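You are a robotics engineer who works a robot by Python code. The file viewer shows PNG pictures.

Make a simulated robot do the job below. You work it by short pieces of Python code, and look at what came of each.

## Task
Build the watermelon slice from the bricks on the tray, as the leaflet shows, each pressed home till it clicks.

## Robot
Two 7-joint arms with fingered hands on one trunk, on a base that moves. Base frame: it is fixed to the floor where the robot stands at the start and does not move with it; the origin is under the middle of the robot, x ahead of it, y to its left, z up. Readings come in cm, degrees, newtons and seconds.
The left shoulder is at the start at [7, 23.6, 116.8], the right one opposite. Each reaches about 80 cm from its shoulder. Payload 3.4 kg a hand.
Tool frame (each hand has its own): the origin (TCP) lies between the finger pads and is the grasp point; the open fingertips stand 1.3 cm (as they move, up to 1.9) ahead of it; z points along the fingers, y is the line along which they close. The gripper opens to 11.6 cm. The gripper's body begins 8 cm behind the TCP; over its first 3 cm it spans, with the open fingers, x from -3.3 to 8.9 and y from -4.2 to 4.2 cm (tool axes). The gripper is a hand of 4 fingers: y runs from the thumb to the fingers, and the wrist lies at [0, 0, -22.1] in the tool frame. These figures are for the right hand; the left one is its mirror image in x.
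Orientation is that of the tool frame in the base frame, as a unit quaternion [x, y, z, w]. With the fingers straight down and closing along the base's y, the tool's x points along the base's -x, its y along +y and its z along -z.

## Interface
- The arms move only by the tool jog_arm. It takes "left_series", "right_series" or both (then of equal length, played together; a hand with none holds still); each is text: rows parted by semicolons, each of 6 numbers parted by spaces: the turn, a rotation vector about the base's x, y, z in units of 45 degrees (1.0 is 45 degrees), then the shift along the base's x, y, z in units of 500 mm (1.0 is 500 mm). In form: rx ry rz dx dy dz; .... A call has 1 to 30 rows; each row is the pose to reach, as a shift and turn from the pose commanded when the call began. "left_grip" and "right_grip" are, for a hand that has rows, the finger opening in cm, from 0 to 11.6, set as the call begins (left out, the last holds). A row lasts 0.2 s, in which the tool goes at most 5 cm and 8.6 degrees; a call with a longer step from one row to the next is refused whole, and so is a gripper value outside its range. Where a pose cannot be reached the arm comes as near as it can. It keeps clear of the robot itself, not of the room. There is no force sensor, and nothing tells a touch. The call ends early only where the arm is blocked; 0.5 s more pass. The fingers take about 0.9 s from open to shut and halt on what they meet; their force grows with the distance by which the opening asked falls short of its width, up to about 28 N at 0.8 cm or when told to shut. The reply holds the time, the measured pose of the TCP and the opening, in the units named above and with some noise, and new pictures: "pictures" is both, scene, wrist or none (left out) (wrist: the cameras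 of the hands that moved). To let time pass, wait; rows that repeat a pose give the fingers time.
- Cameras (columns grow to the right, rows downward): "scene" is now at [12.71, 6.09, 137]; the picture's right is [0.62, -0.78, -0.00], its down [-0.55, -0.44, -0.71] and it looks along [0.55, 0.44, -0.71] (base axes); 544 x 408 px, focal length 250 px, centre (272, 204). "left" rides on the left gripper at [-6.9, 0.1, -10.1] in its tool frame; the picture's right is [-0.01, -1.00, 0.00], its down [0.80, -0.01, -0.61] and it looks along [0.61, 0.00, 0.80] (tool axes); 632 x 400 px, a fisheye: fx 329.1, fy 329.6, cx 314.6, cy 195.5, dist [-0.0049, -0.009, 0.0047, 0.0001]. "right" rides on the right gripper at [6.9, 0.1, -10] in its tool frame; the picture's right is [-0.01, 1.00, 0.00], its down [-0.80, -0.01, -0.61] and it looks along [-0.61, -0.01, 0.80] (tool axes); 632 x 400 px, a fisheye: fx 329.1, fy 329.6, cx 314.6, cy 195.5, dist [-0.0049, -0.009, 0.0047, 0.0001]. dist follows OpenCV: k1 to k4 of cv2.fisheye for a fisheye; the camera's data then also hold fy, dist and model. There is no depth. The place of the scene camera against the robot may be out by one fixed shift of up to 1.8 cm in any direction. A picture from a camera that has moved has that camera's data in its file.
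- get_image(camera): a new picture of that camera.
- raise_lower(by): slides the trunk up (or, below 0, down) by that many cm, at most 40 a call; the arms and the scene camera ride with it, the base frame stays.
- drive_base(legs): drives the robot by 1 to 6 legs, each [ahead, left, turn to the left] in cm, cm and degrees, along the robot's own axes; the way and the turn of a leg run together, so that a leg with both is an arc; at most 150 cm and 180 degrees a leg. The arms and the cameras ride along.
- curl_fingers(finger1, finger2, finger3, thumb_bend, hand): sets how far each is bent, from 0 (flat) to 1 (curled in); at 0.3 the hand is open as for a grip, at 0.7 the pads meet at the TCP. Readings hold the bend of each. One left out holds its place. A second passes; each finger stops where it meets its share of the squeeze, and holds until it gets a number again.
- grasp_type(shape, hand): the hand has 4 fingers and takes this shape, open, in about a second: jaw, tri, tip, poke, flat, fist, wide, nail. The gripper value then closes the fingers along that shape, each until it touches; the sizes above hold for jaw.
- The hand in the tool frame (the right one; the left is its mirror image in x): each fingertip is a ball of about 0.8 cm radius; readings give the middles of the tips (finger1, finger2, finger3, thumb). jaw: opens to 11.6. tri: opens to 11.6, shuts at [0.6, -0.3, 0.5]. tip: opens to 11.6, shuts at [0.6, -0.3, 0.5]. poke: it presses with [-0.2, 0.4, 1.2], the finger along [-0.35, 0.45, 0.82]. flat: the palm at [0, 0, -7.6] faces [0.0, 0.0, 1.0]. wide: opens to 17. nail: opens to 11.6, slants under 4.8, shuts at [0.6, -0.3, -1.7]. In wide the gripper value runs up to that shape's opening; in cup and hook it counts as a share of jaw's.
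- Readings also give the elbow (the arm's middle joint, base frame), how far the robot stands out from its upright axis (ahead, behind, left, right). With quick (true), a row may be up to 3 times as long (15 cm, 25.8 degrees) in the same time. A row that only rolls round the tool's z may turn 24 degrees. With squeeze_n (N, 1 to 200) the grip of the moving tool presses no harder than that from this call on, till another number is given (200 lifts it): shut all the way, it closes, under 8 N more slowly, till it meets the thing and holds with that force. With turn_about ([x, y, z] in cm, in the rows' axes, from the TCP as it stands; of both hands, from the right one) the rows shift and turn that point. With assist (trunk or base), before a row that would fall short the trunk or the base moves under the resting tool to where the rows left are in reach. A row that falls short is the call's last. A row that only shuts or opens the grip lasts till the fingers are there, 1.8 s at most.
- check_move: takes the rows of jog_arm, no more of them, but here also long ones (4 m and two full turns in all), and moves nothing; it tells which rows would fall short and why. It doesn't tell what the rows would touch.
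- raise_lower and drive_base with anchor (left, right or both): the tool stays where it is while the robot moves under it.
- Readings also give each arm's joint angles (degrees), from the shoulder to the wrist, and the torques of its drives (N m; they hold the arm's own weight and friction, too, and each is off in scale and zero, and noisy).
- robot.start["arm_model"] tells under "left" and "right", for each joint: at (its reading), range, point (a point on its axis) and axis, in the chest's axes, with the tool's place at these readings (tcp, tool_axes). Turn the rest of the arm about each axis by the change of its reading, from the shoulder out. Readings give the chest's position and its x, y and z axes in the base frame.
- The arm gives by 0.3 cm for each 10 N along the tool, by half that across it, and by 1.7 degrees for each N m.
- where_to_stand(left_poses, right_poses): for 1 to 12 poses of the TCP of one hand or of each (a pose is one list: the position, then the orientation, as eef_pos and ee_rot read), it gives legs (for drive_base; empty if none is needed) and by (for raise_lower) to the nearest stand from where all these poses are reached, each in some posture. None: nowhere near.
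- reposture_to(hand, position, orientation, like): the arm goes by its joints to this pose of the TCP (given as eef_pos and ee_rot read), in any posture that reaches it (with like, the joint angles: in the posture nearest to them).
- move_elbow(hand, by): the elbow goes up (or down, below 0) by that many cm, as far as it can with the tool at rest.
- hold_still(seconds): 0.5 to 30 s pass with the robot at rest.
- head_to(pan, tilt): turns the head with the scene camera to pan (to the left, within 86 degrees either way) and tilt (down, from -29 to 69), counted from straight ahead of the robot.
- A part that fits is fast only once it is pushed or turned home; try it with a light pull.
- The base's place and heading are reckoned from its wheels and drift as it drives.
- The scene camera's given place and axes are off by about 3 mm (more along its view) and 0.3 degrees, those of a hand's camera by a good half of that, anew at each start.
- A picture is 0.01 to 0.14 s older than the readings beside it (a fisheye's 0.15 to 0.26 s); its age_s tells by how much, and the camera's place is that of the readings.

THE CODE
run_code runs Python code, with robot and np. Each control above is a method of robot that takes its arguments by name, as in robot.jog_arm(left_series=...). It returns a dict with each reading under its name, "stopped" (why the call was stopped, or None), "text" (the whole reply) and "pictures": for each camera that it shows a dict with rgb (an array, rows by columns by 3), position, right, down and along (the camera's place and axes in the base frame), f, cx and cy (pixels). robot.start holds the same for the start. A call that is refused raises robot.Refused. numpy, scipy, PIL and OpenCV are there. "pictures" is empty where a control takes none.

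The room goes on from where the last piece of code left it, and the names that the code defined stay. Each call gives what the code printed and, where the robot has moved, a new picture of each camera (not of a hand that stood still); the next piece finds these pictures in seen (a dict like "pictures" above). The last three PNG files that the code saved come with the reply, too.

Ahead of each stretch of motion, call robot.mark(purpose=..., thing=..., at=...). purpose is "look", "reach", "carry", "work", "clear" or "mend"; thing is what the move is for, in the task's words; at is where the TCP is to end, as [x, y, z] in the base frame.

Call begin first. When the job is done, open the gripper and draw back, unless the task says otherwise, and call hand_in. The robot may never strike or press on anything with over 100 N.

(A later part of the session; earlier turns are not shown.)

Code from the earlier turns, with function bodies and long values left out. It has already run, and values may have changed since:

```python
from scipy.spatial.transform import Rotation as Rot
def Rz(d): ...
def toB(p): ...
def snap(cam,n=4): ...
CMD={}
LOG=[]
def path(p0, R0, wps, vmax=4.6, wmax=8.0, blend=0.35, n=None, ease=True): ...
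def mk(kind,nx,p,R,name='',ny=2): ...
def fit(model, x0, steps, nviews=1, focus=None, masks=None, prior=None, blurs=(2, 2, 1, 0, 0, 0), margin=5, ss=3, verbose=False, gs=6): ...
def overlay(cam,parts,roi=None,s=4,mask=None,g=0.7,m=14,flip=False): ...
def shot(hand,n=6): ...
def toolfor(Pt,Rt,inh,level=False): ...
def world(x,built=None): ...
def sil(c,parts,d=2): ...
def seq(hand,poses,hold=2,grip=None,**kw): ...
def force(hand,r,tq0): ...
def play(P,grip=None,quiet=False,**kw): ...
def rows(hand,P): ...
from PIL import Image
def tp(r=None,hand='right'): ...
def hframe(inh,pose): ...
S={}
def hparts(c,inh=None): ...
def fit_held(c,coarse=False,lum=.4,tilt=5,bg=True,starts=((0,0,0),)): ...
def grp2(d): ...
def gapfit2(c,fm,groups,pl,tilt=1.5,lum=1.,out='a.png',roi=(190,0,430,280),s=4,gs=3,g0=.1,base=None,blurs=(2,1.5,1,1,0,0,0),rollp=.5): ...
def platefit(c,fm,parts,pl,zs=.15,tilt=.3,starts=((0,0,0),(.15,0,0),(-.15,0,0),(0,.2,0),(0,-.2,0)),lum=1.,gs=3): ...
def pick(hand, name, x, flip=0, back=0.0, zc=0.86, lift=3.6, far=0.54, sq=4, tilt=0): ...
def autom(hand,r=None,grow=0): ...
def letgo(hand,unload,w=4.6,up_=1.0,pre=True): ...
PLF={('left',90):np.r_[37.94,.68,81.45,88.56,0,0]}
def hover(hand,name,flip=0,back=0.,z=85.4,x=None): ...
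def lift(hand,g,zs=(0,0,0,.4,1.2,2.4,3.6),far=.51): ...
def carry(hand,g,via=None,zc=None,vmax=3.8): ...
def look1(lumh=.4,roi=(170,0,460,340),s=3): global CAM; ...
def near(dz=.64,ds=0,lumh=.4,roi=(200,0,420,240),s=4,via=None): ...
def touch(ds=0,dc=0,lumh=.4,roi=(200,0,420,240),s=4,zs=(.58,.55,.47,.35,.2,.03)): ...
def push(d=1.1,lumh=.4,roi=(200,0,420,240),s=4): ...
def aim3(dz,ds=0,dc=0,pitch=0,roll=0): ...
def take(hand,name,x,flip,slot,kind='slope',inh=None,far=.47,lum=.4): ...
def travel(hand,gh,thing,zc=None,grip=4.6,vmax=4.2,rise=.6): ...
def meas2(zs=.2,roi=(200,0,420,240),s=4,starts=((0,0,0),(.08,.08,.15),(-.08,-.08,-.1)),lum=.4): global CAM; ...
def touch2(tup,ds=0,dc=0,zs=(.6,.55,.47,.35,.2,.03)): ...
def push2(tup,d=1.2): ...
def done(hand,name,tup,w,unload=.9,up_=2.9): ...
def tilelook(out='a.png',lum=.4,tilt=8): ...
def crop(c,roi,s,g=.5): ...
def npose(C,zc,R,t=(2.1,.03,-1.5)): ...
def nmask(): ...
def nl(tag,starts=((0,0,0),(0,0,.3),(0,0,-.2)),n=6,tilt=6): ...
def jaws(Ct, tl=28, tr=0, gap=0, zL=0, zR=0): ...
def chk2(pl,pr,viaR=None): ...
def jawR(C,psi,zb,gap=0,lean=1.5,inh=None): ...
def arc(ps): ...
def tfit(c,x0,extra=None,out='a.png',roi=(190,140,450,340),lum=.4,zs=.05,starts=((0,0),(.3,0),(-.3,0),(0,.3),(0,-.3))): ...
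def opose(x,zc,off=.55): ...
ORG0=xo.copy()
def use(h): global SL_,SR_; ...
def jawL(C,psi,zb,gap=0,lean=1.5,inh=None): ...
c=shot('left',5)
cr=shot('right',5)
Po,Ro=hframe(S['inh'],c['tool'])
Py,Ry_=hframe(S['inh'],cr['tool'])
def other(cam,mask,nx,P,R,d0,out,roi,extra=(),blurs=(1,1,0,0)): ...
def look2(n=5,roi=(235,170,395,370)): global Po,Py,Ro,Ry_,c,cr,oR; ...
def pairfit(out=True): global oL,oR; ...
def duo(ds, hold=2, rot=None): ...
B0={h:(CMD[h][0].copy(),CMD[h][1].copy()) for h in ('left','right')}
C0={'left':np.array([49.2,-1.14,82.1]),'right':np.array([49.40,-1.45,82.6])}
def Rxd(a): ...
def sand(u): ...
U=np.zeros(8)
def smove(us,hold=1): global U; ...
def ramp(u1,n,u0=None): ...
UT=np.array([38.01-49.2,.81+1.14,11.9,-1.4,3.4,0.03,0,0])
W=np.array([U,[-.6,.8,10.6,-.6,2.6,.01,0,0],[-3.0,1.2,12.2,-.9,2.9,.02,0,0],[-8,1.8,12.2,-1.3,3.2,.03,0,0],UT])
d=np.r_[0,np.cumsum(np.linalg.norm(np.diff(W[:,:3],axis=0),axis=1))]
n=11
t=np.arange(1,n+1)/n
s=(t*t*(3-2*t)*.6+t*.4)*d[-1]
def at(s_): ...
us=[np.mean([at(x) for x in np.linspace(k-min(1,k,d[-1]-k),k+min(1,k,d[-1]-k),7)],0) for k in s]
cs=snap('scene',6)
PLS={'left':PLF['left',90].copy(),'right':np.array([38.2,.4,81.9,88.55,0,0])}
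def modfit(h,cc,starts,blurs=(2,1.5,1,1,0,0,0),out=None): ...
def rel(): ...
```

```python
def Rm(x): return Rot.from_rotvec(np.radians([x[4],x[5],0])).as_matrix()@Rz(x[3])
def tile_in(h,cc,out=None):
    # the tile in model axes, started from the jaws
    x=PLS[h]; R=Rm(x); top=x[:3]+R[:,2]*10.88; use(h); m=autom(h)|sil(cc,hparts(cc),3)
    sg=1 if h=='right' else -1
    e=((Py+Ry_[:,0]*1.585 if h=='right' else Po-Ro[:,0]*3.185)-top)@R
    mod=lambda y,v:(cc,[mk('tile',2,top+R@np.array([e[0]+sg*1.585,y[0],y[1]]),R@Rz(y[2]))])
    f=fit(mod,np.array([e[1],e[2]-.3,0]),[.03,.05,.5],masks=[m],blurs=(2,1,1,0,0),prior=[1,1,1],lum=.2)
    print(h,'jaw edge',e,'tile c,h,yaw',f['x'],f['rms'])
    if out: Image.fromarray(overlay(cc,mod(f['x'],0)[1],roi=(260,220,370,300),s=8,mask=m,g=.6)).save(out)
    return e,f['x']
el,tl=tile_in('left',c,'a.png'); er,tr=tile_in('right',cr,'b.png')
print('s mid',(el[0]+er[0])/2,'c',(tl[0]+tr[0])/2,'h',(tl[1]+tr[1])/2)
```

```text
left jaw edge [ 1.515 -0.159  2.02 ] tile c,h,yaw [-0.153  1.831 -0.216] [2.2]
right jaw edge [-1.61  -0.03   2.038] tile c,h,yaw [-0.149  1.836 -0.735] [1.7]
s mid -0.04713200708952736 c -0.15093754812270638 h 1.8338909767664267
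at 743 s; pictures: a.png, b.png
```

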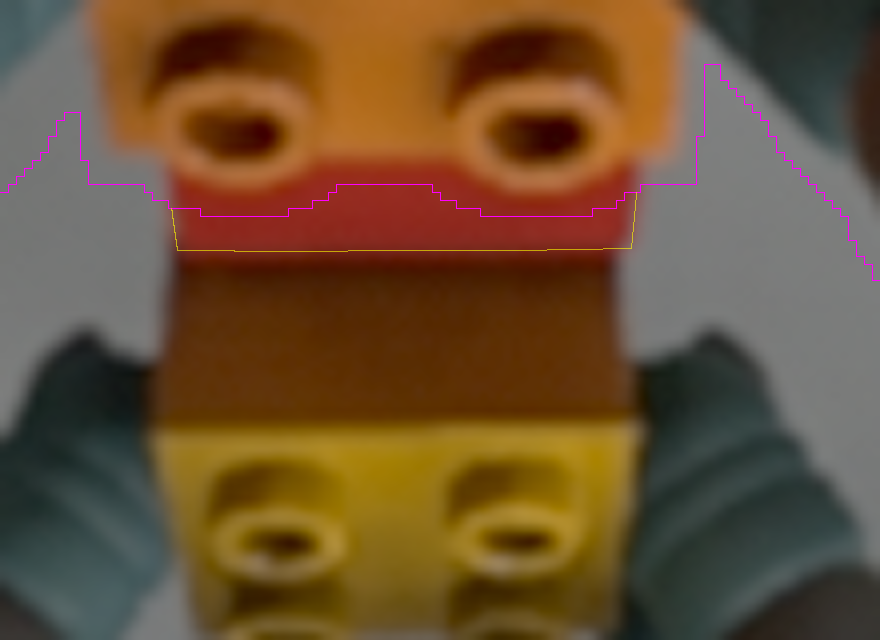

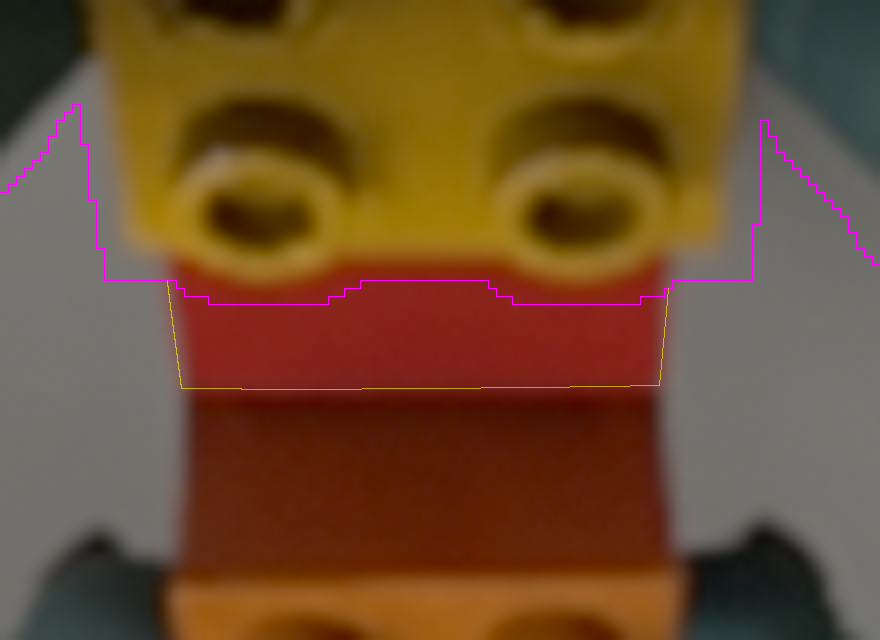

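```python
u1=U+[-.135,.05,-1.2,.2,1.3,-.06,0,0]
r=smove(ramp(u1,4),hold=2)
def meas3():
    global el,tl,er,tr
    look2(n=6,roi=(215,90,415,370))
    modfit('left',c,((0,0,0),(0,.15,0),(0,-.15,0))); modfit('right',cr,((0,0,0),(0,.15,0),(0,-.15,0))); rel()
    el,tl=tile_in('left',c); er,tr=tile_in('right',cr)
    print('TILE s %.3f c %.3f h %.3f'%((el[0]+er[0])/2,(tl[0]+tr[0])/2,(tl[1]+tr[1])/2))
meas3()
cs=snap('scene',8); Image.fromarray(crop(cs,(250,230,295,275),20,.8)).save('a.png')
```

```text
left t 743.8 cmd [38.239  5.912 94.733] yaw 87.5 dev [ 0.017  0.223 -0.013] [0.2 0.3 0.3] w 2.8 
   q [101.5, 38.6, -102.2, 119.3, -82.8, 72.2, 76.7] tq [10.97, -2.38, 6.97, -0.83, 0.37, -1.2, 0.13]
right t 743.8 cmd [37.835 -4.345 94.707] yaw 88.6 dev [-0.068  0.004 -0.017] [-0.2  0.  -0.3] w 4.78 
   q [74.6, 31.0, -75.5, 117.1, 80.8, -97.8, -94.8] tq [10.16, -1.78, 6.19, 1.47, 0.0, 1.24, -0.07]
left force (array([-1.286,  9.187,  6.265]), np.float64(2.6956866608478762))
right force (array([-1.196, -6.372,  6.233]), np.float64(3.776599203969524))
org in hand [ 0.168  0.277  1.839 -0.642 -8.156  0.828] [5.3]
yel in hand [-1.702 -0.061  1.378  0.622  3.318  0.478] [4.4]
edges: orange [38.019  1.671 93.52 ] yellow [37.976 -0.968 93.471] gap 2.639 leans org 1.4 yel 0.7 yaws 88.5 89.1
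left model [37.923  0.785 81.267 88.321  0.299 -0.208] [2.4] [0.007 0.008 0.015 0.057 0.096 0.061]
right model [38.222  0.445 81.765 89.151 -0.43  -0.48 ] [2.2] [0.005 0.006 0.011 0.043 0.071 0.042]
in model axes (s,c,h): orange edge [1.484 0.097 0.873] yellow edge [-1.417  0.225  0.826] mid [0.033 0.161 0.849] yaw err 0.14 -0.09
left jaw edge [1.546 0.057 0.865] tile c,h,yaw [ 0.024  0.644 -0.007] [2.3]
right jaw edge [-1.503  0.125  0.817] tile c,h,yaw [ 0.03   0.624 -0.989] [1.7]
TILE s 0.022 c 0.027 h 0.634
at 744 s; pictures: scene, right, left, b.png, a.png
```

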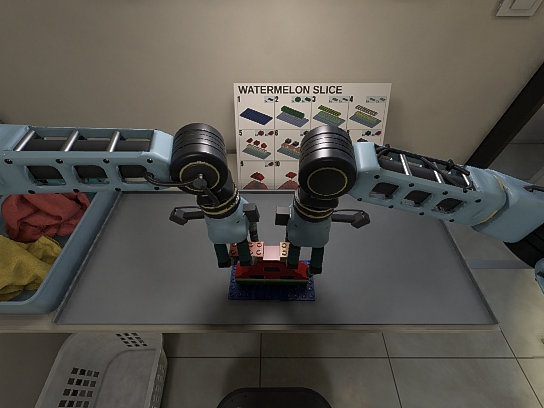

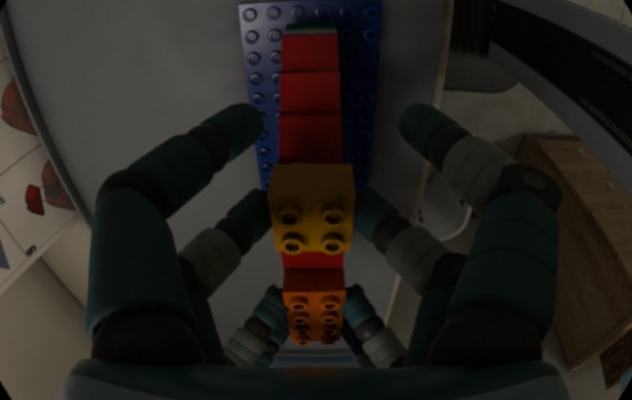

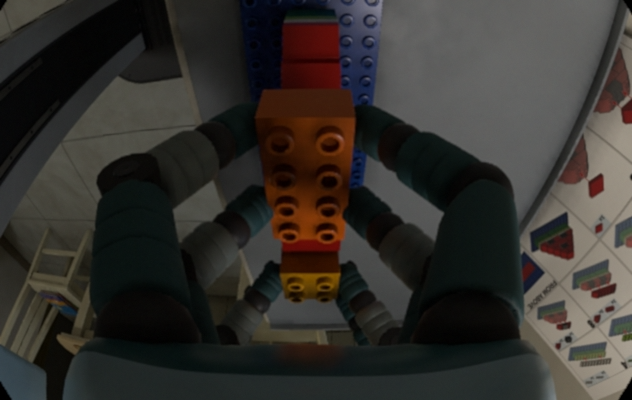

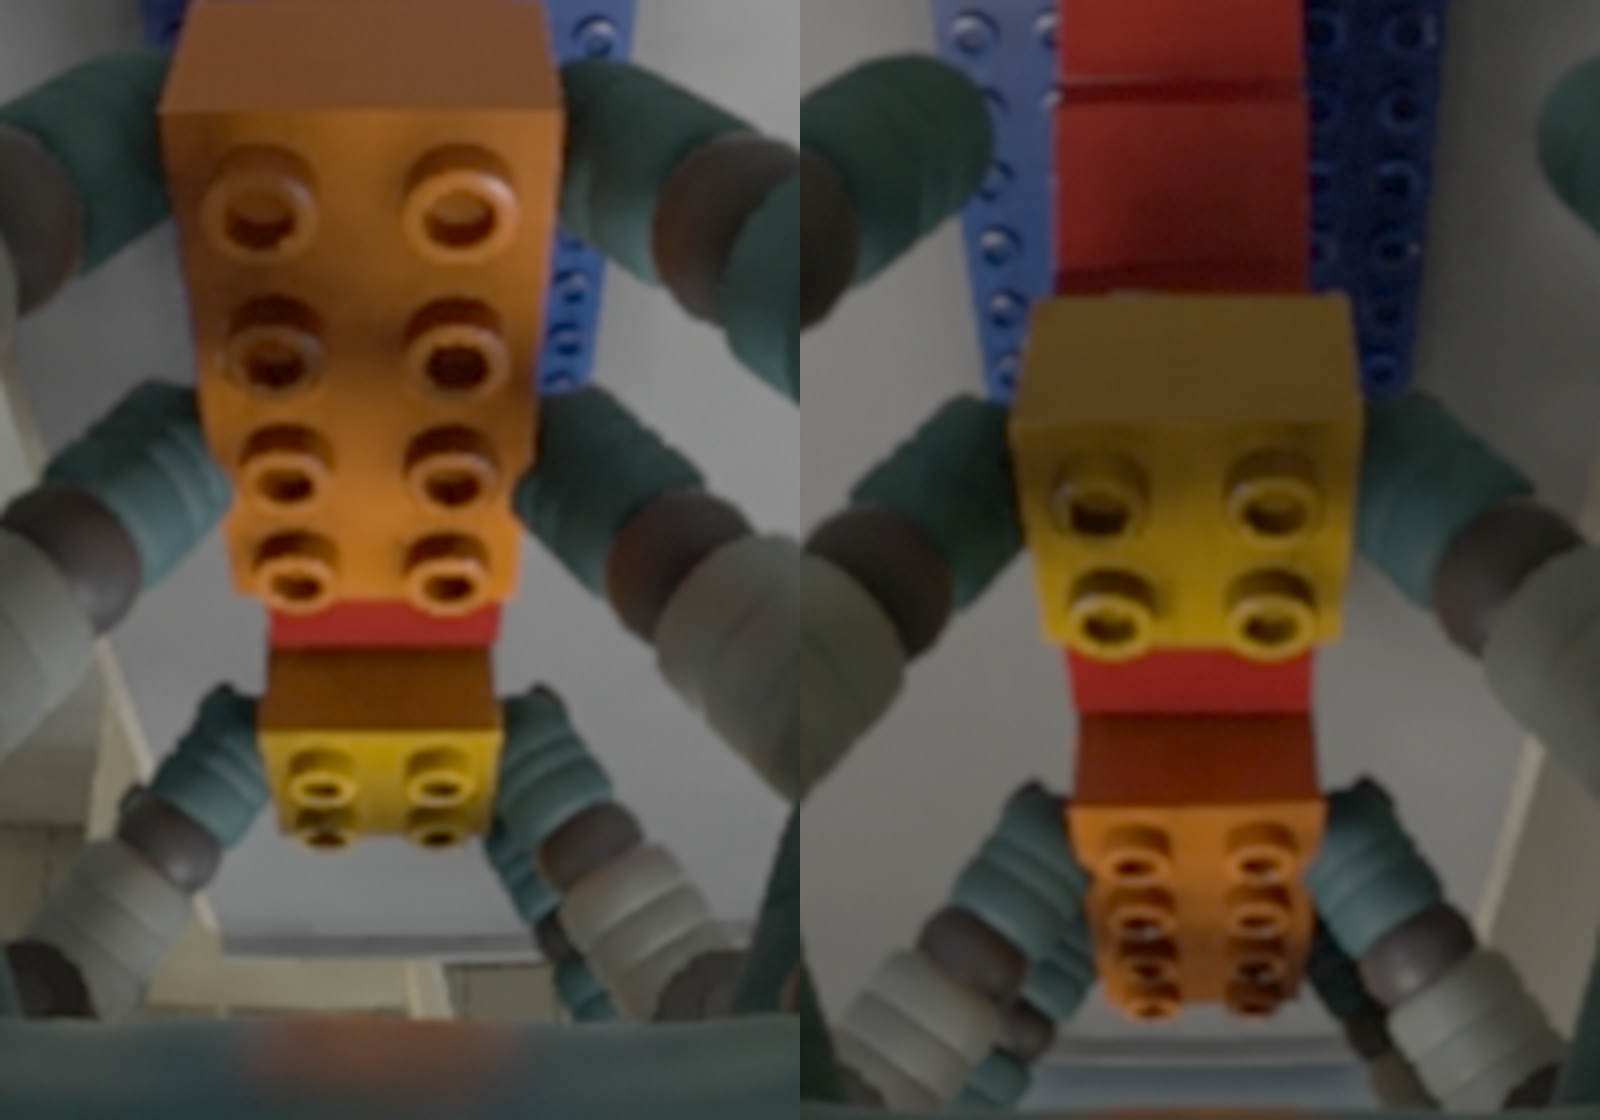

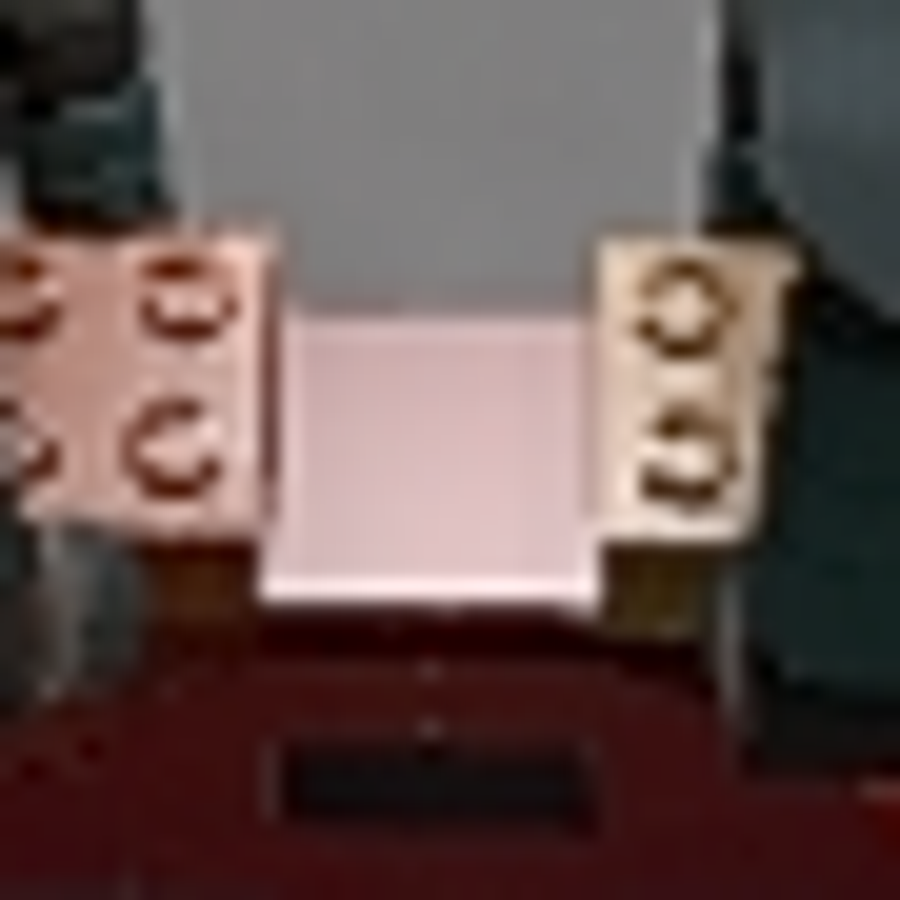

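```python
TQ={h:np.array(LOG[-1][h+'_joint torques']) for h in ('left','right')}
robot.mark(purpose='carry',thing='red 2x2 tile onto the top studs',at=toB(CMD['right'][0]-[0,0,.45]).tolist())
r=smove([U+[.03,-.02,-.12,.05,.2,0,0,0],U+[.03,-.02,-.25,.1,.3,0,0,0],U+[.03,-.02,-.37,.1,.4,0,0,0],U+[.03,-.02,-.47,.1,.5,0,0,0]],hold=2)
meas3()
cs=snap('scene',8); Image.fromarray(crop(cs,(250,230,295,275),20,.8)).save('a.png')
```

```text
left t 745.1 cmd [38.26   5.893 94.263] yaw 87.6 dev [0.033 0.158 0.187] [0.1 0.1 0.2] w 2.79 
   q [101.0, 38.6, -102.5, 119.3, -83.4, 71.7, 76.8] tq [10.73, -1.68, 6.43, -0.13, 0.47, -1.16, 0.09]
right t 745.1 cmd [37.873 -4.369 94.221] yaw 88.7 dev [ 0.09  -0.084 -0.091] [-0.2 -0.1 -0. ] w 4.78 
   q [74.1, 31.5, -75.6, 117.1, 80.4, -97.0, -95.7] tq [9.86, -1.28, 6.15, 1.3, 0.04, 1.21, 0.01]
left force (array([ 1.538, -2.105, -0.414]), np.float64(1.2059915658687255))
right force (array([-0.241,  0.761,  0.579]), np.float64(0.7000673455300837))
org in hand [ 0.15   0.271  1.809 -0.834 -8.067  0.88 ] [5.0]
yel in hand [-1.717 -0.065  1.377  0.47   3.097  0.048] [4.4]
edges: orange [38.057  1.674 93.082] yellow [38.026 -0.967 93.023] gap 2.641 leans org 1.5 yel 1.4 yaws 88.6 88.7
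left model [37.941  0.822 81.204 88.448  0.325 -0.156] [2.4] [0.007 0.008 0.016 0.056 0.088 0.057]
right model [38.233  0.494 81.703 88.819 -0.523 -0.499] [2.2] [0.005 0.007 0.011 0.044 0.077 0.042]
in model axes (s,c,h): orange edge [1.451 0.074 0.498] yellow edge [-1.465  0.177  0.44 ] mid [-0.007  0.125  0.469] yaw err 0.17 -0.09
left jaw edge [1.516 0.045 0.49 ] tile c,h,yaw [-0.001  0.296  0.34 ] [2.1]
right jaw edge [-1.566  0.076  0.428] tile c,h,yaw [-0.009  0.273 -0.925] [1.9]
TILE s -0.025 c -0.005 h 0.284
at 745 s; pictures: scene, right, left, b.png, a.png
```

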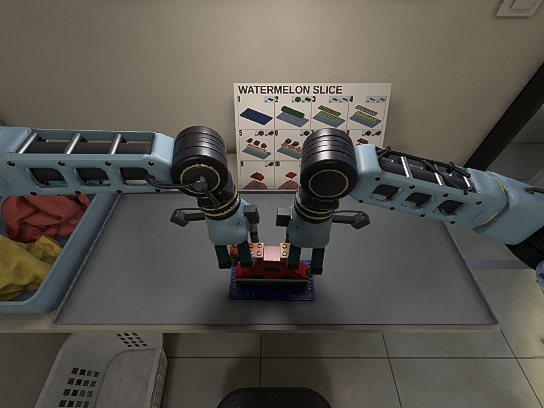

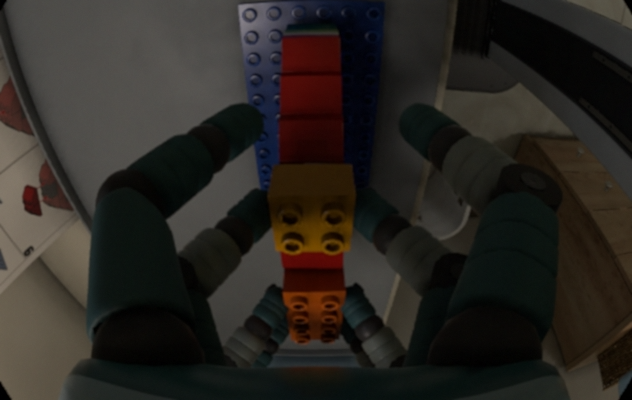

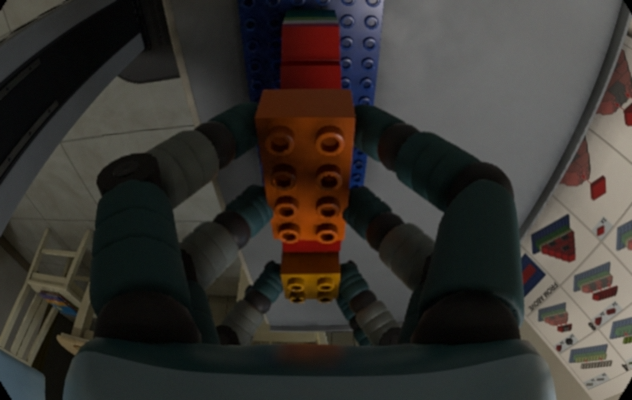

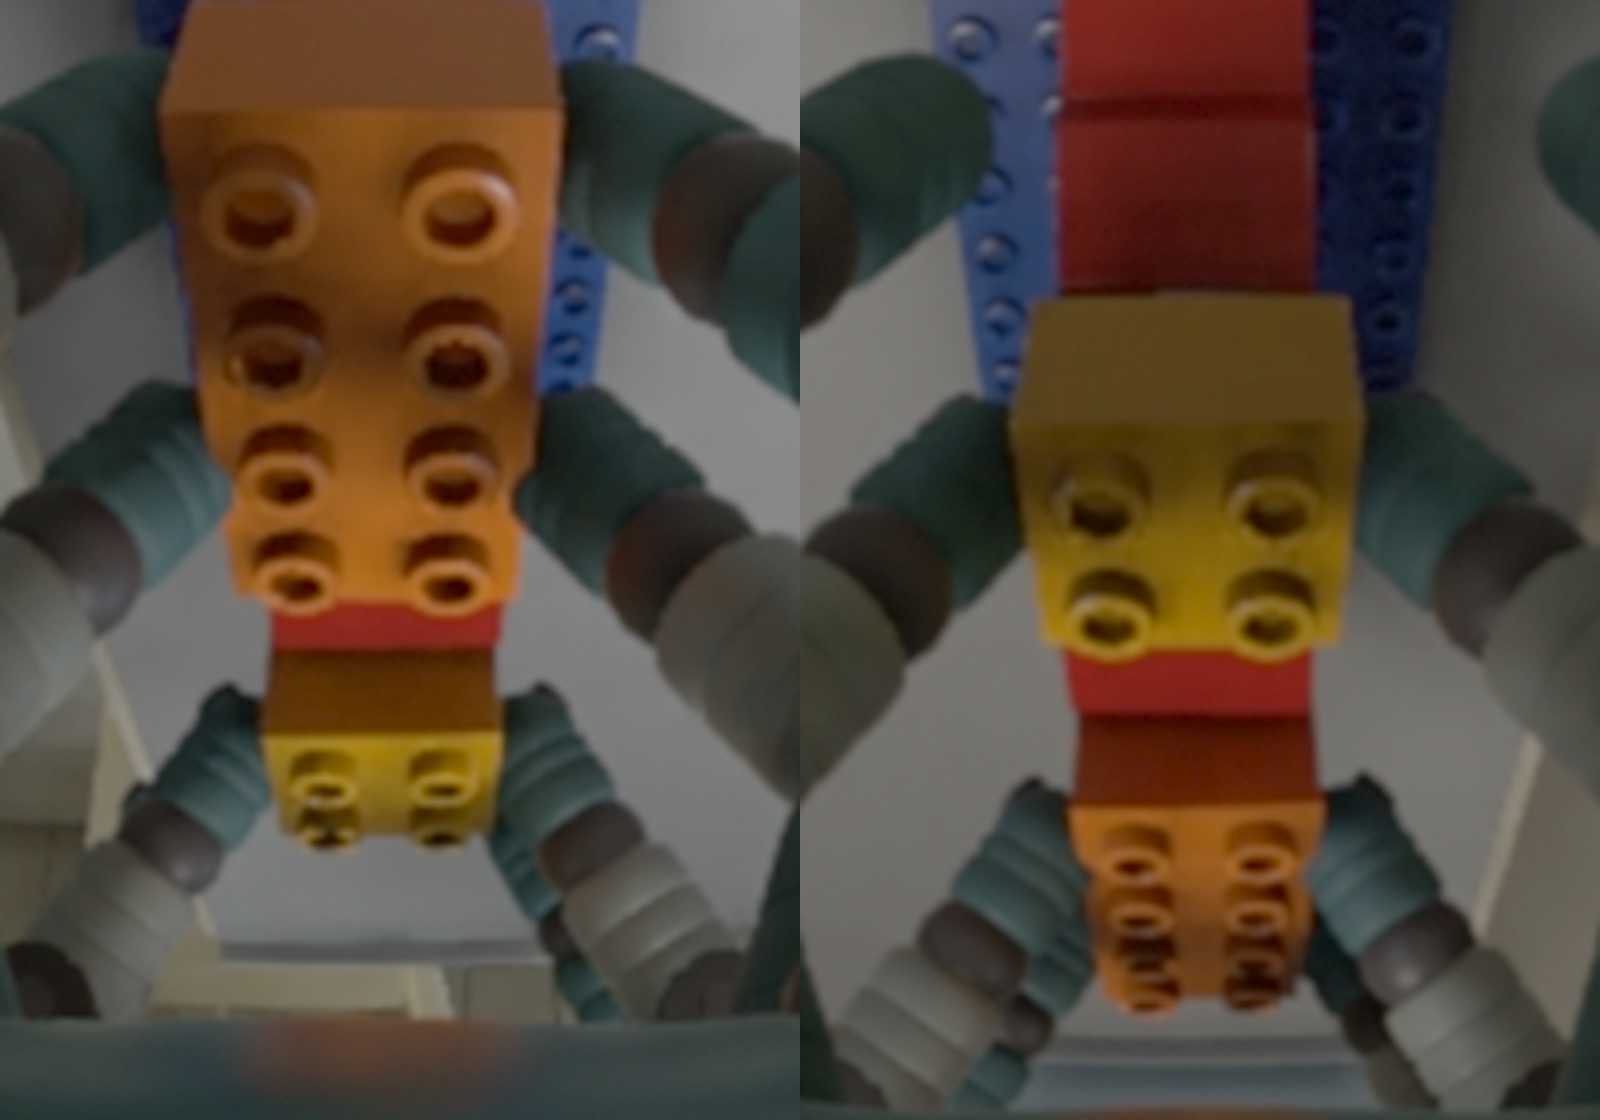

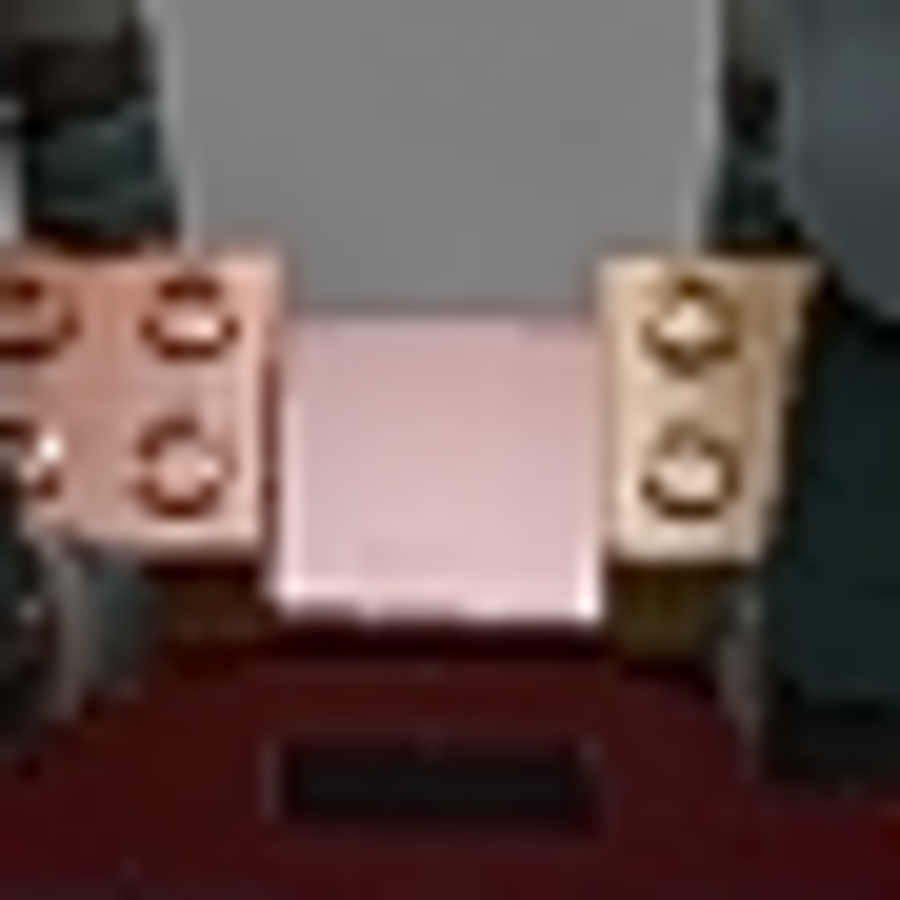

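```python
pl,Rl=CMD['left']; pr,Rr=CMD['right']; ey=Rz(88.6)[:,0]
L=[(pl+ey*a+[0,0,b],Rl) for a,b in ((.1,0),(.25,0),(.5,.02),(.8,.3),(.9,.8),(.8,1.3),(.6,1.55),(.5,1.6))]
R_=[(pr-ey*a+[0,0,b],Rr) for a,b in ((.1,0),(.25,0),(.5,.02),(1.3,.1),(3,.2),(5,.3),(6.4,.3),(7,.3))]
robot.mark(purpose='clear',thing='red 2x2 tile',at=toB(R_[-1][0]).tolist())
r=play({'left':L+[L[-1]],'right':R_+[R_[-1]]})
c=shot('left',5); cr=shot('right',8)
Image.fromarray(crop(cr,(235,150,395,370),5,.6)).save('b.png')
cs=snap('scene',8); Image.fromarray(crop(cs,(250,230,295,275),20,.8)).save('a.png')
```

```text
left t 748.0 cmd [38.272  6.393 95.863] yaw 87.6 dev [ 0.07   0.061 -0.043] [0.1 0.2 0. ] w 2.69 
   q [102.2, 39.8, -101.0, 119.7, -81.4, 73.4, 75.8] tq [11.57, -0.5, 5.9, -1.26, 0.06, -0.22, 0.13]
right t 748.0 cmd [ 37.702 -11.367  94.521] yaw 88.7 dev [ 0.12   0.115 -0.161] [-0.2  0.1  0.2] w 4.78 
   q [72.1, 45.9, -72.5, 124.3, 82.7, -96.3, -102.9] tq [9.12, -0.46, 4.87, 0.74, -0.12, 0.21, 0.01]
at 748 s; pictures: scene, right, left, b.png, a.png
```

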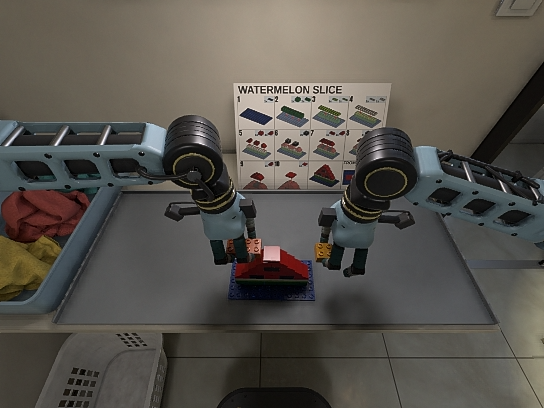

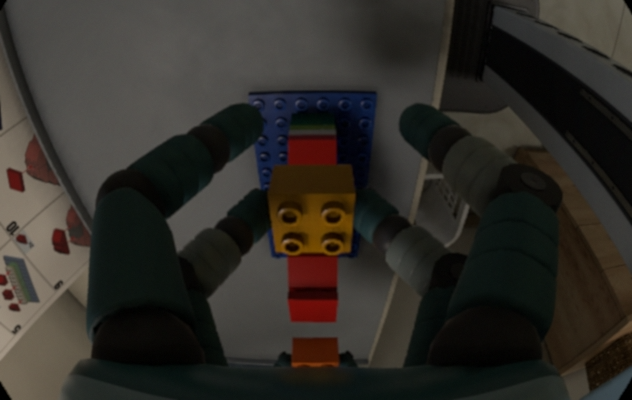

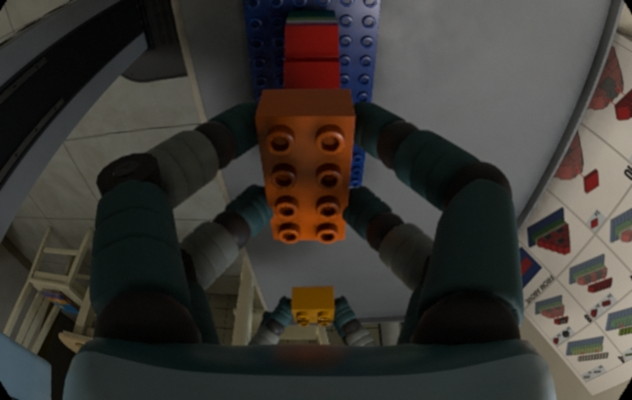

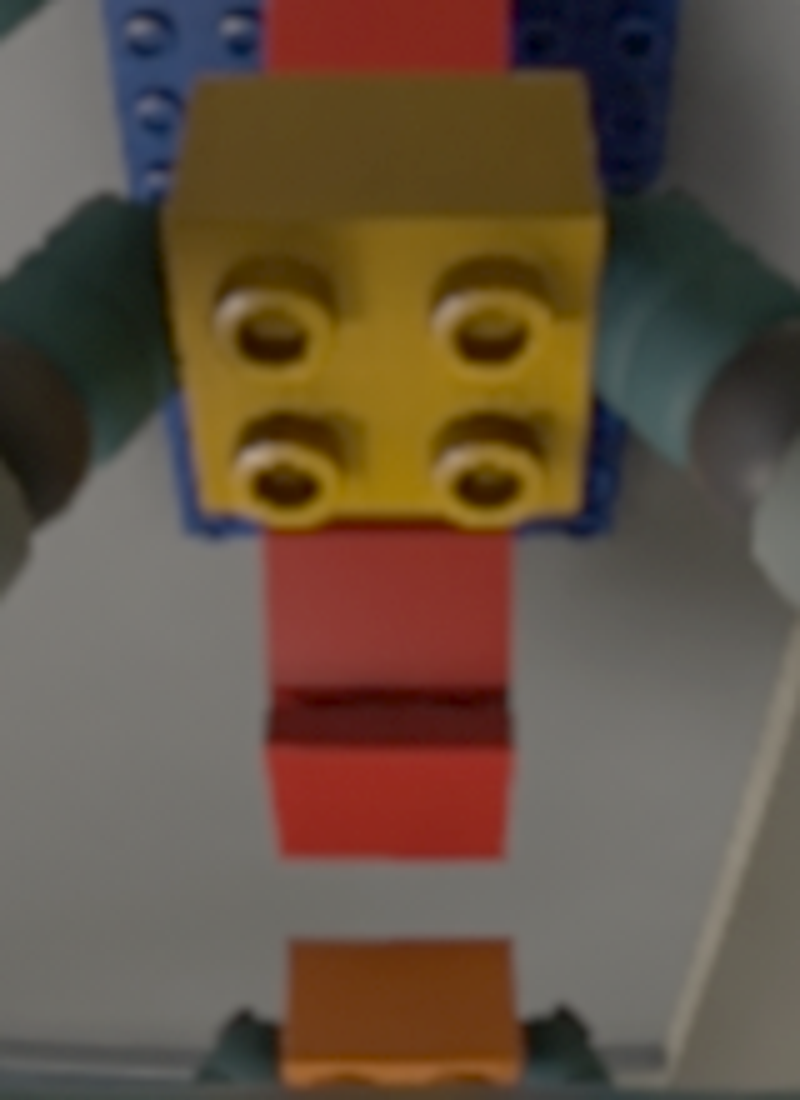

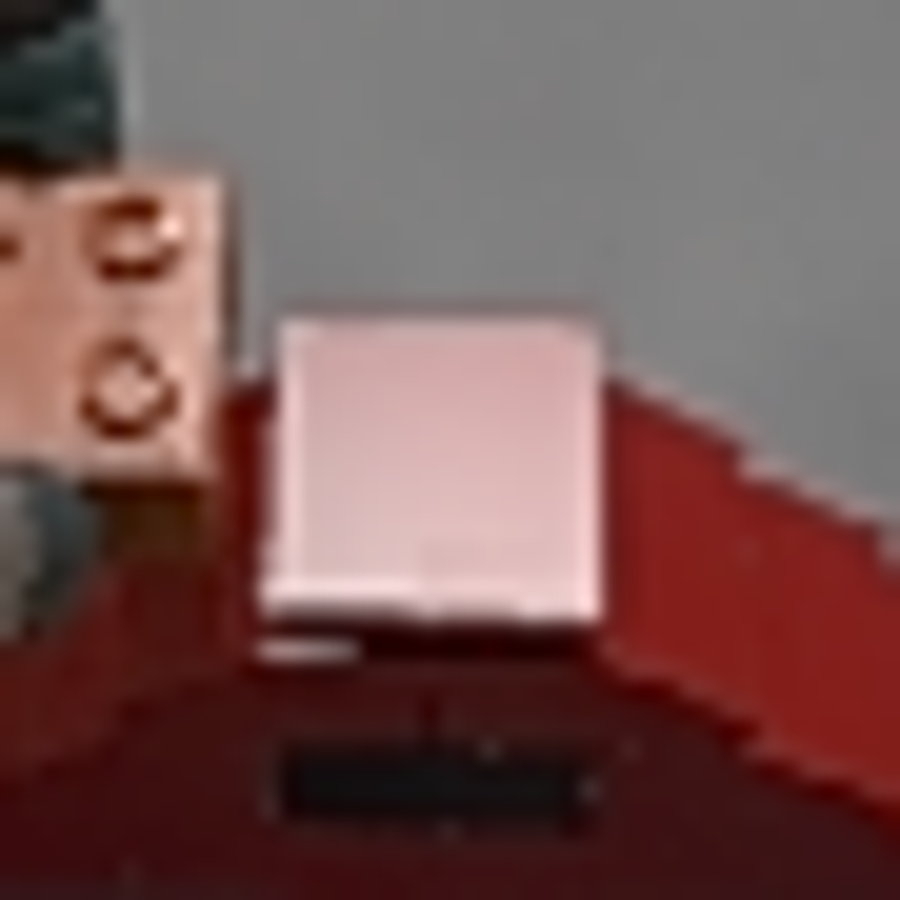

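```python
tp(r,'left')
use('right'); S['fm']=autom('right'); f=fit_held(cr,bg=False); print('yel',f['x'],f['rms'])
mR=autom('right')|sil(cr,hparts(cr),3); mR[332:]=1
TILE=('tile','tile',2,0,10.88,False)
xg=gapfit2(cr,mR,[[TILE]],PLS['right'],tilt=.6,lum=.4,out='a.png',roi=(235,80,395,340),s=4,g0=.3)
use('left'); S['fm']=autom('left'); f=fit_held(c,bg=False,coarse=True); print('org',f['x'],f['rms']); Po,Ro=hframe(S['inh'],c['tool']); print(Po,Ro)
modfit('left',c,((0,0,0),(0,.15,0),(0,-.15,0)))
Image.fromarray(overlay(c,hparts(c),roi=(220,70,400,270),s=5,mask=S['fm'])).save('b.png')
```

```text
tips y [ 2.22  2.05 -2.05 -1.95] z [0.37 0.54 0.35 0.38] near gap 2.57 far gap 2.50 [0.61, 0.61, 0.62, 0.61]
yel [-1.727 -0.046  1.335  1.089  1.101  0.477] [6.5]
plate [38.261  0.386 81.756 88.62  -0.568 -0.383] [1.7]
   tile gap 0.301 +- 0.009 pitch -0.97 +- 0.13 roll 0.46
org [ 0.087  0.283  1.756 -0.453 -8.017  0.894] [5.9]
[37.986  6.029 94.143] [[ 0.024 -1.    -0.013]
 [ 0.999  0.024  0.026]
 [-0.026 -0.013  1.   ]]
left model [38.008  0.96  81.429 88.512  0.537 -0.269] [2.5] [0.007 0.008 0.014 0.061 0.092 0.058]
at 748 s; pictures: a.png, b.png
```

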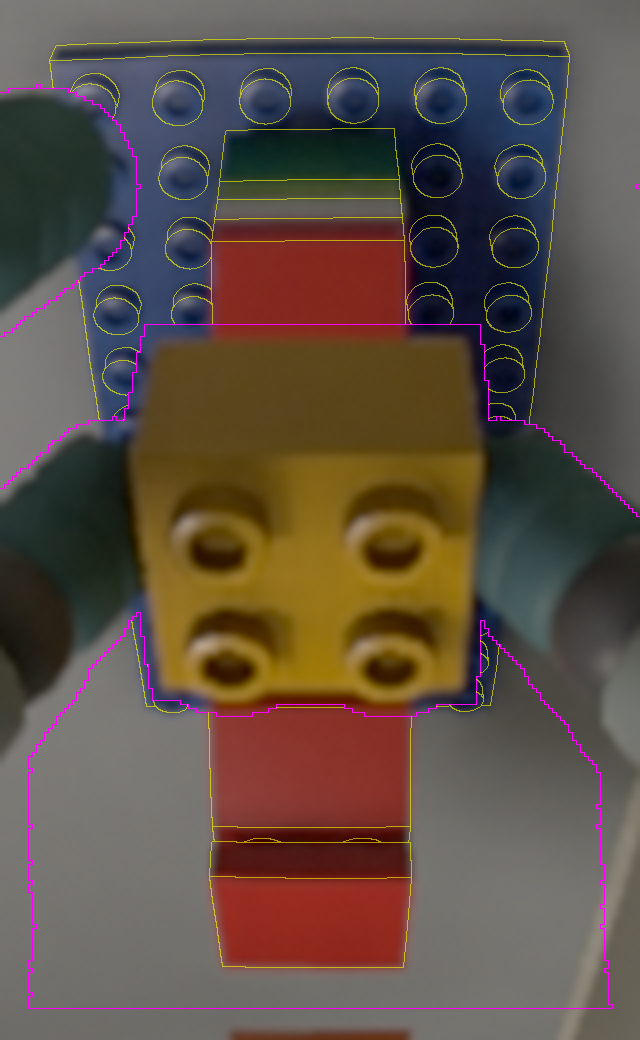

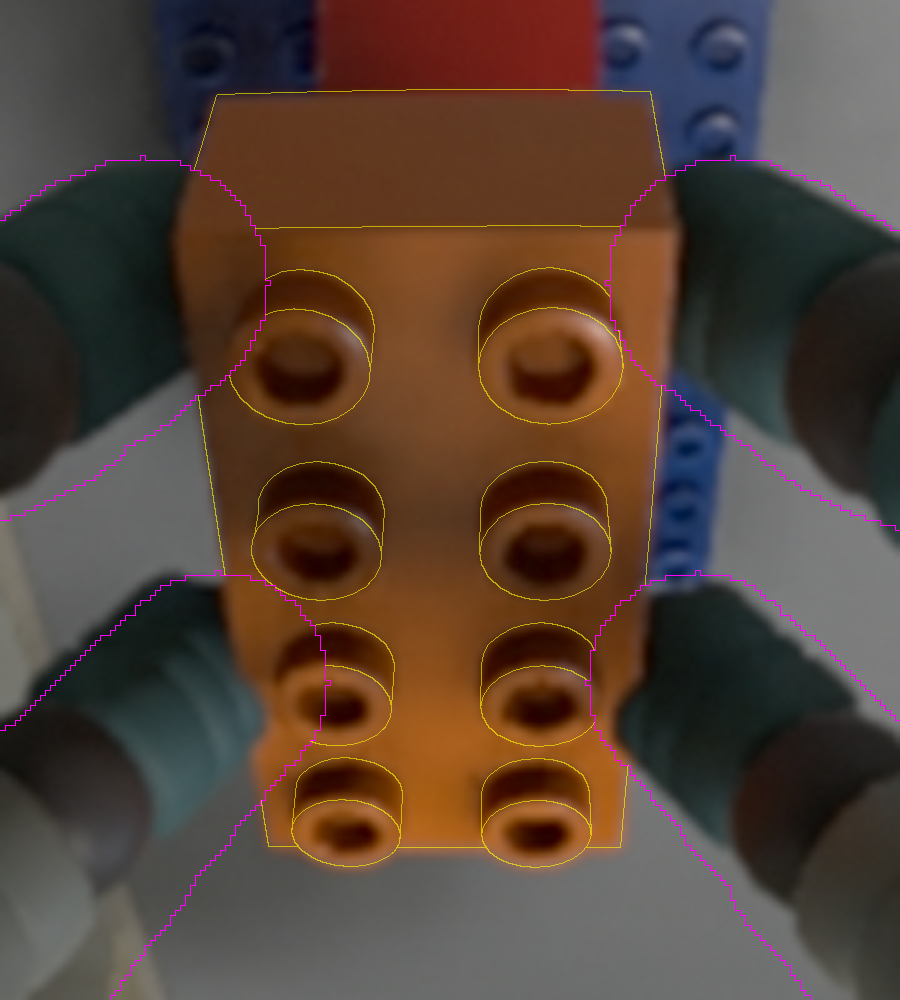

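```python
x=PLS['left']; Rmod=Rm(x); INHO=S['inh'].copy()
def opress(h): return toolfor(x[:3]+Rmod[:,2]*(10.88+.64)+[0,0,h],Rmod,INHO)
p0,R0=CMD['left']; g=opress(.75); print(p0,g[0])
TQ['left']=np.array(LOG[-1]['left_joint torques'])
robot.mark(purpose='work',thing='red 2x2 tile (press home)',at=toB(opress(-.85)[0]).tolist())
P=path(p0,R0,[(g[0]+[0,.6,.3],g[1]),g],vmax=1.8,ease=True)
r=seq('left',P+[opress(h) for h in (.5,.3,.1)],hold=0); print(force('left',r,TQ['left']))
TQ['left0']=np.array(r['left_joint torques'])
r=seq('left',[opress(h) for h in (-.15,-.4,-.65,-.85)],hold=2); print(force('left',r,TQ['left'])); tp(r,'left')
c=shot('left',4); cr=shot('right',6)
S['fm']=autom('left'); f=fit_held(c,bg=False,coarse=True); print('org',f['x'],f['rms'])
Image.fromarray(crop(cr,(235,150,395,370),5,.6)).save('b.png')
```

```text
[38.272  6.393 95.863] [38.255  1.154 95.427]
left t 749.6 cmd [38.255  1.154 94.777] yaw 87.6 dev [ 0.017 -0.017  0.083] [-0.3  0.1  0.1] w 2.67 
   q [102.2, 26.8, -102.3, 112.5, -81.1, 72.2, 81.1] tq [10.55, 0.19, 4.65, -1.03, -0.03, -0.11, 0.13]
(array([-0.11 , -1.62 ,  2.809]), np.float64(3.32966019162771))
left t 750.8 cmd [38.255  1.154 93.827] yaw 87.6 dev [0.026 0.011 0.703] [-0.4 -0.   0.1] w 2.68 
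   q [101.7, 26.9, -102.6, 112.4, -81.7, 71.6, 81.0] tq [6.71, -0.87, 0.27, -0.67, -0.01, 0.33, 0.11]
(array([-0.305, -0.932, 15.863]), np.float64(16.027518938653852))
   tips y [ 2.22  2.05 -1.85 -1.95] z [0.37 0.54 0.43 0.38] near gap 2.57 far gap 2.30 [0.61, 0.61, 0.62, 0.61]
org [ 0.127  0.289  1.739 -0.187 -7.64   0.926] [4.5]
at 751 s; pictures: scene, left, b.png
```

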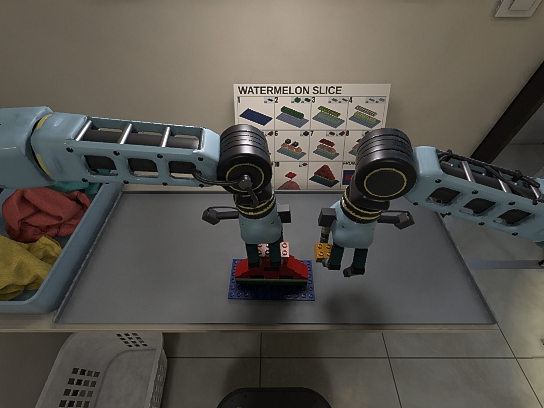

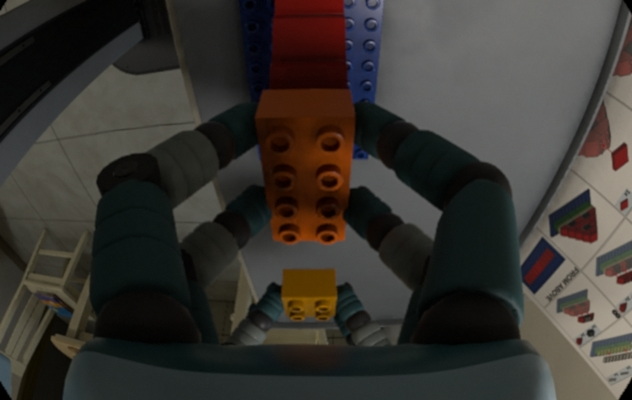

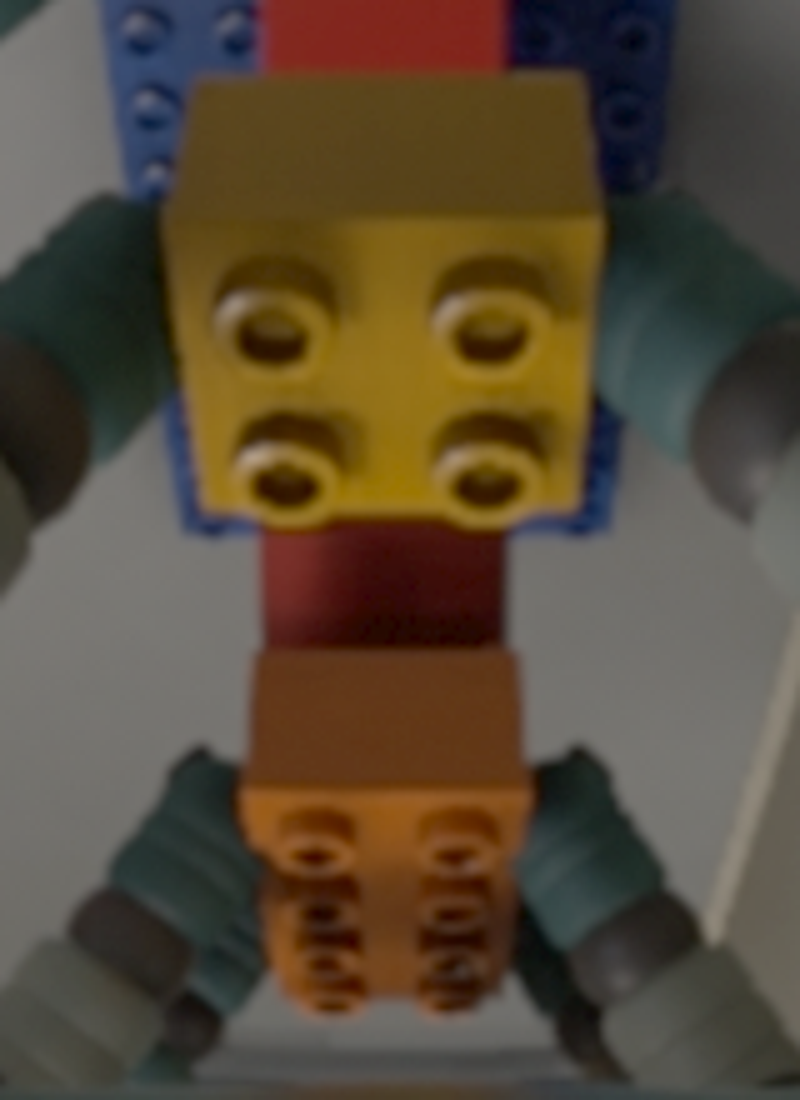

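```python
def orgh():
    Po,Ro=hframe(S['inh'],c['tool']); x=modfit('left',c,((0,0,0),(0,0,-.35),(0,0,-.7),(0,.2,-.5))); R=Rm(x)
    print('orange bottom over the seated tile top',(Po-x[:3])@R-[0,0,11.52])
xk=PLS['left'].copy(); orgh(); PLS['left']=xk
r=seq('left',[opress(h) for h in (-1.05,-1.25)],hold=2); print(force('left',r,TQ['left'])); tp(r,'left')
c=shot('left',4); use('left'); S['fm']=autom('left'); f=fit_held(c,bg=False); print('org',f['x'],f['rms'])
PLS['left']=xk-[0,0,.4,0,0,0]; orgh(); PLS['left']=xk
```

```text
left model [37.987  1.094 80.633 88.461  0.676  0.02 ] [2.2] [0.004 0.007 0.011 0.057 0.061 0.04 ]
orange bottom over the seated tile top [-0.146  0.041 -0.03 ]
left t 751.7 cmd [38.255  1.154 93.427] yaw 87.6 dev [0.036 0.008 1.053] [-0.6  0.   0. ] w 2.78 
   q [101.5, 27.0, -102.6, 112.2, -81.8, 71.4, 80.7] tq [3.47, -1.09, -2.85, -0.37, -0.04, 0.55, 0.13]
(array([-0.591, -0.761, 25.652]), np.float64(25.612208055852822))
   tips y [ 2.22  2.06 -1.85 -1.88] z [0.37 0.41 0.43 0.31] near gap 2.50 far gap 2.31 [0.61, 0.61, 0.62, 0.61]
org [ 0.132  0.294  1.693 -0.352 -7.582  0.991] [4.4]
left model [37.966  1.13  80.293 88.548  0.963  0.081] [2.1] [0.005 0.007 0.011 0.064 0.067 0.041]
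orange bottom over the seated tile top [-0.122  0.037 -0.043]
at 752 s; pictures: scene
```

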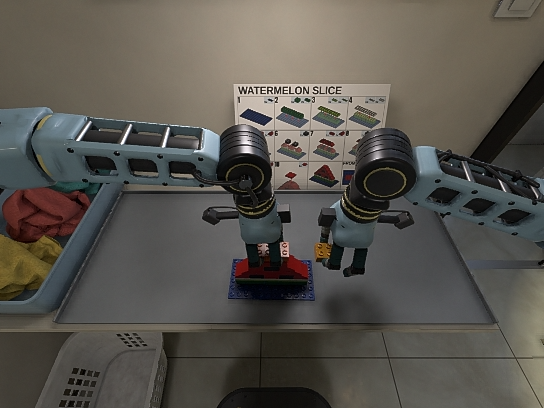

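```python
g=opose(ORG0,ORG0[3]+1.11)
robot.mark(purpose='carry',thing='spare orange brick (back to its place)',at=toB(g[0]).tolist())
a=opress(1.3)
P=[opress(h) for h in (-.8,-.1,.6)]
P+=path(*P[-1],[(a[0]+[0,.8,.2],a[1]),(a[0]+[.3,11,0],a[1]),(g[0]+[0,-2,3.5],g[1]),(g[0]+[0,0,1.0],g[1])],vmax=3.8)
P+=[(g[0]+[0,0,.35],g[1]),g]
t=robot.check_move(left_series=rows('left',P))['text']; print(t[:60]); assert 'every row' in t
r=seq('left',P,hold=2); tp(r,'left')
cr=shot('right',10)
use('right'); mR=autom('right')|sil(cr,hparts(cr),3)
xg=gapfit2(cr,mR,[[TILE]],PLS['right'],tilt=.6,lum=.4,out='a.png',roi=(235,80,395,340),s=4,g0=.15)
Image.fromarray(crop(cr,(265,240,365,340),8,.6)).save('b.png')
c=shot('left',3); use('left'); S['fm']=autom('left'); f=fit_held(c,bg=False); print('org',f['x'],f['rms']); print(hframe(S['inh'],c['tool']))
```

```text
every row is in reach
left fingertips at the last pose, as n
left t 755.2 cmd [39.748 28.562 82.365] yaw 92.3 dev [0.066 0.24  0.085] [-0.2 -0.2 -0. ] w 2.79 
   q [88.8, 73.6, -112.3, 115.4, -94.8, 63.1, 43.7] tq [7.87, -0.66, 4.87, -0.07, 0.06, -0.02, 0.17]
   tips y [ 2.22  2.06 -1.95 -1.88] z [0.37 0.41 0.42 0.31] near gap 2.50 far gap 2.41 [0.61, 0.61, 0.62, 0.61]
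plate [38.246  0.328 81.668 88.672 -0.281 -0.361] [2.5]
   tile gap 0.062 +- 0.009 pitch -1.64 +- 0.14 roll 0.04
org [ 0.079  0.286  1.739 -0.505 -8.6    1.244] [4.2]
(array([39.475, 28.231, 80.654]), array([[-0.063, -0.998, -0.007],
       [ 0.998, -0.063, -0.011],
       [ 0.01 , -0.007,  1.   ]]))
at 755 s; pictures: scene, left, a.png, b.png
```

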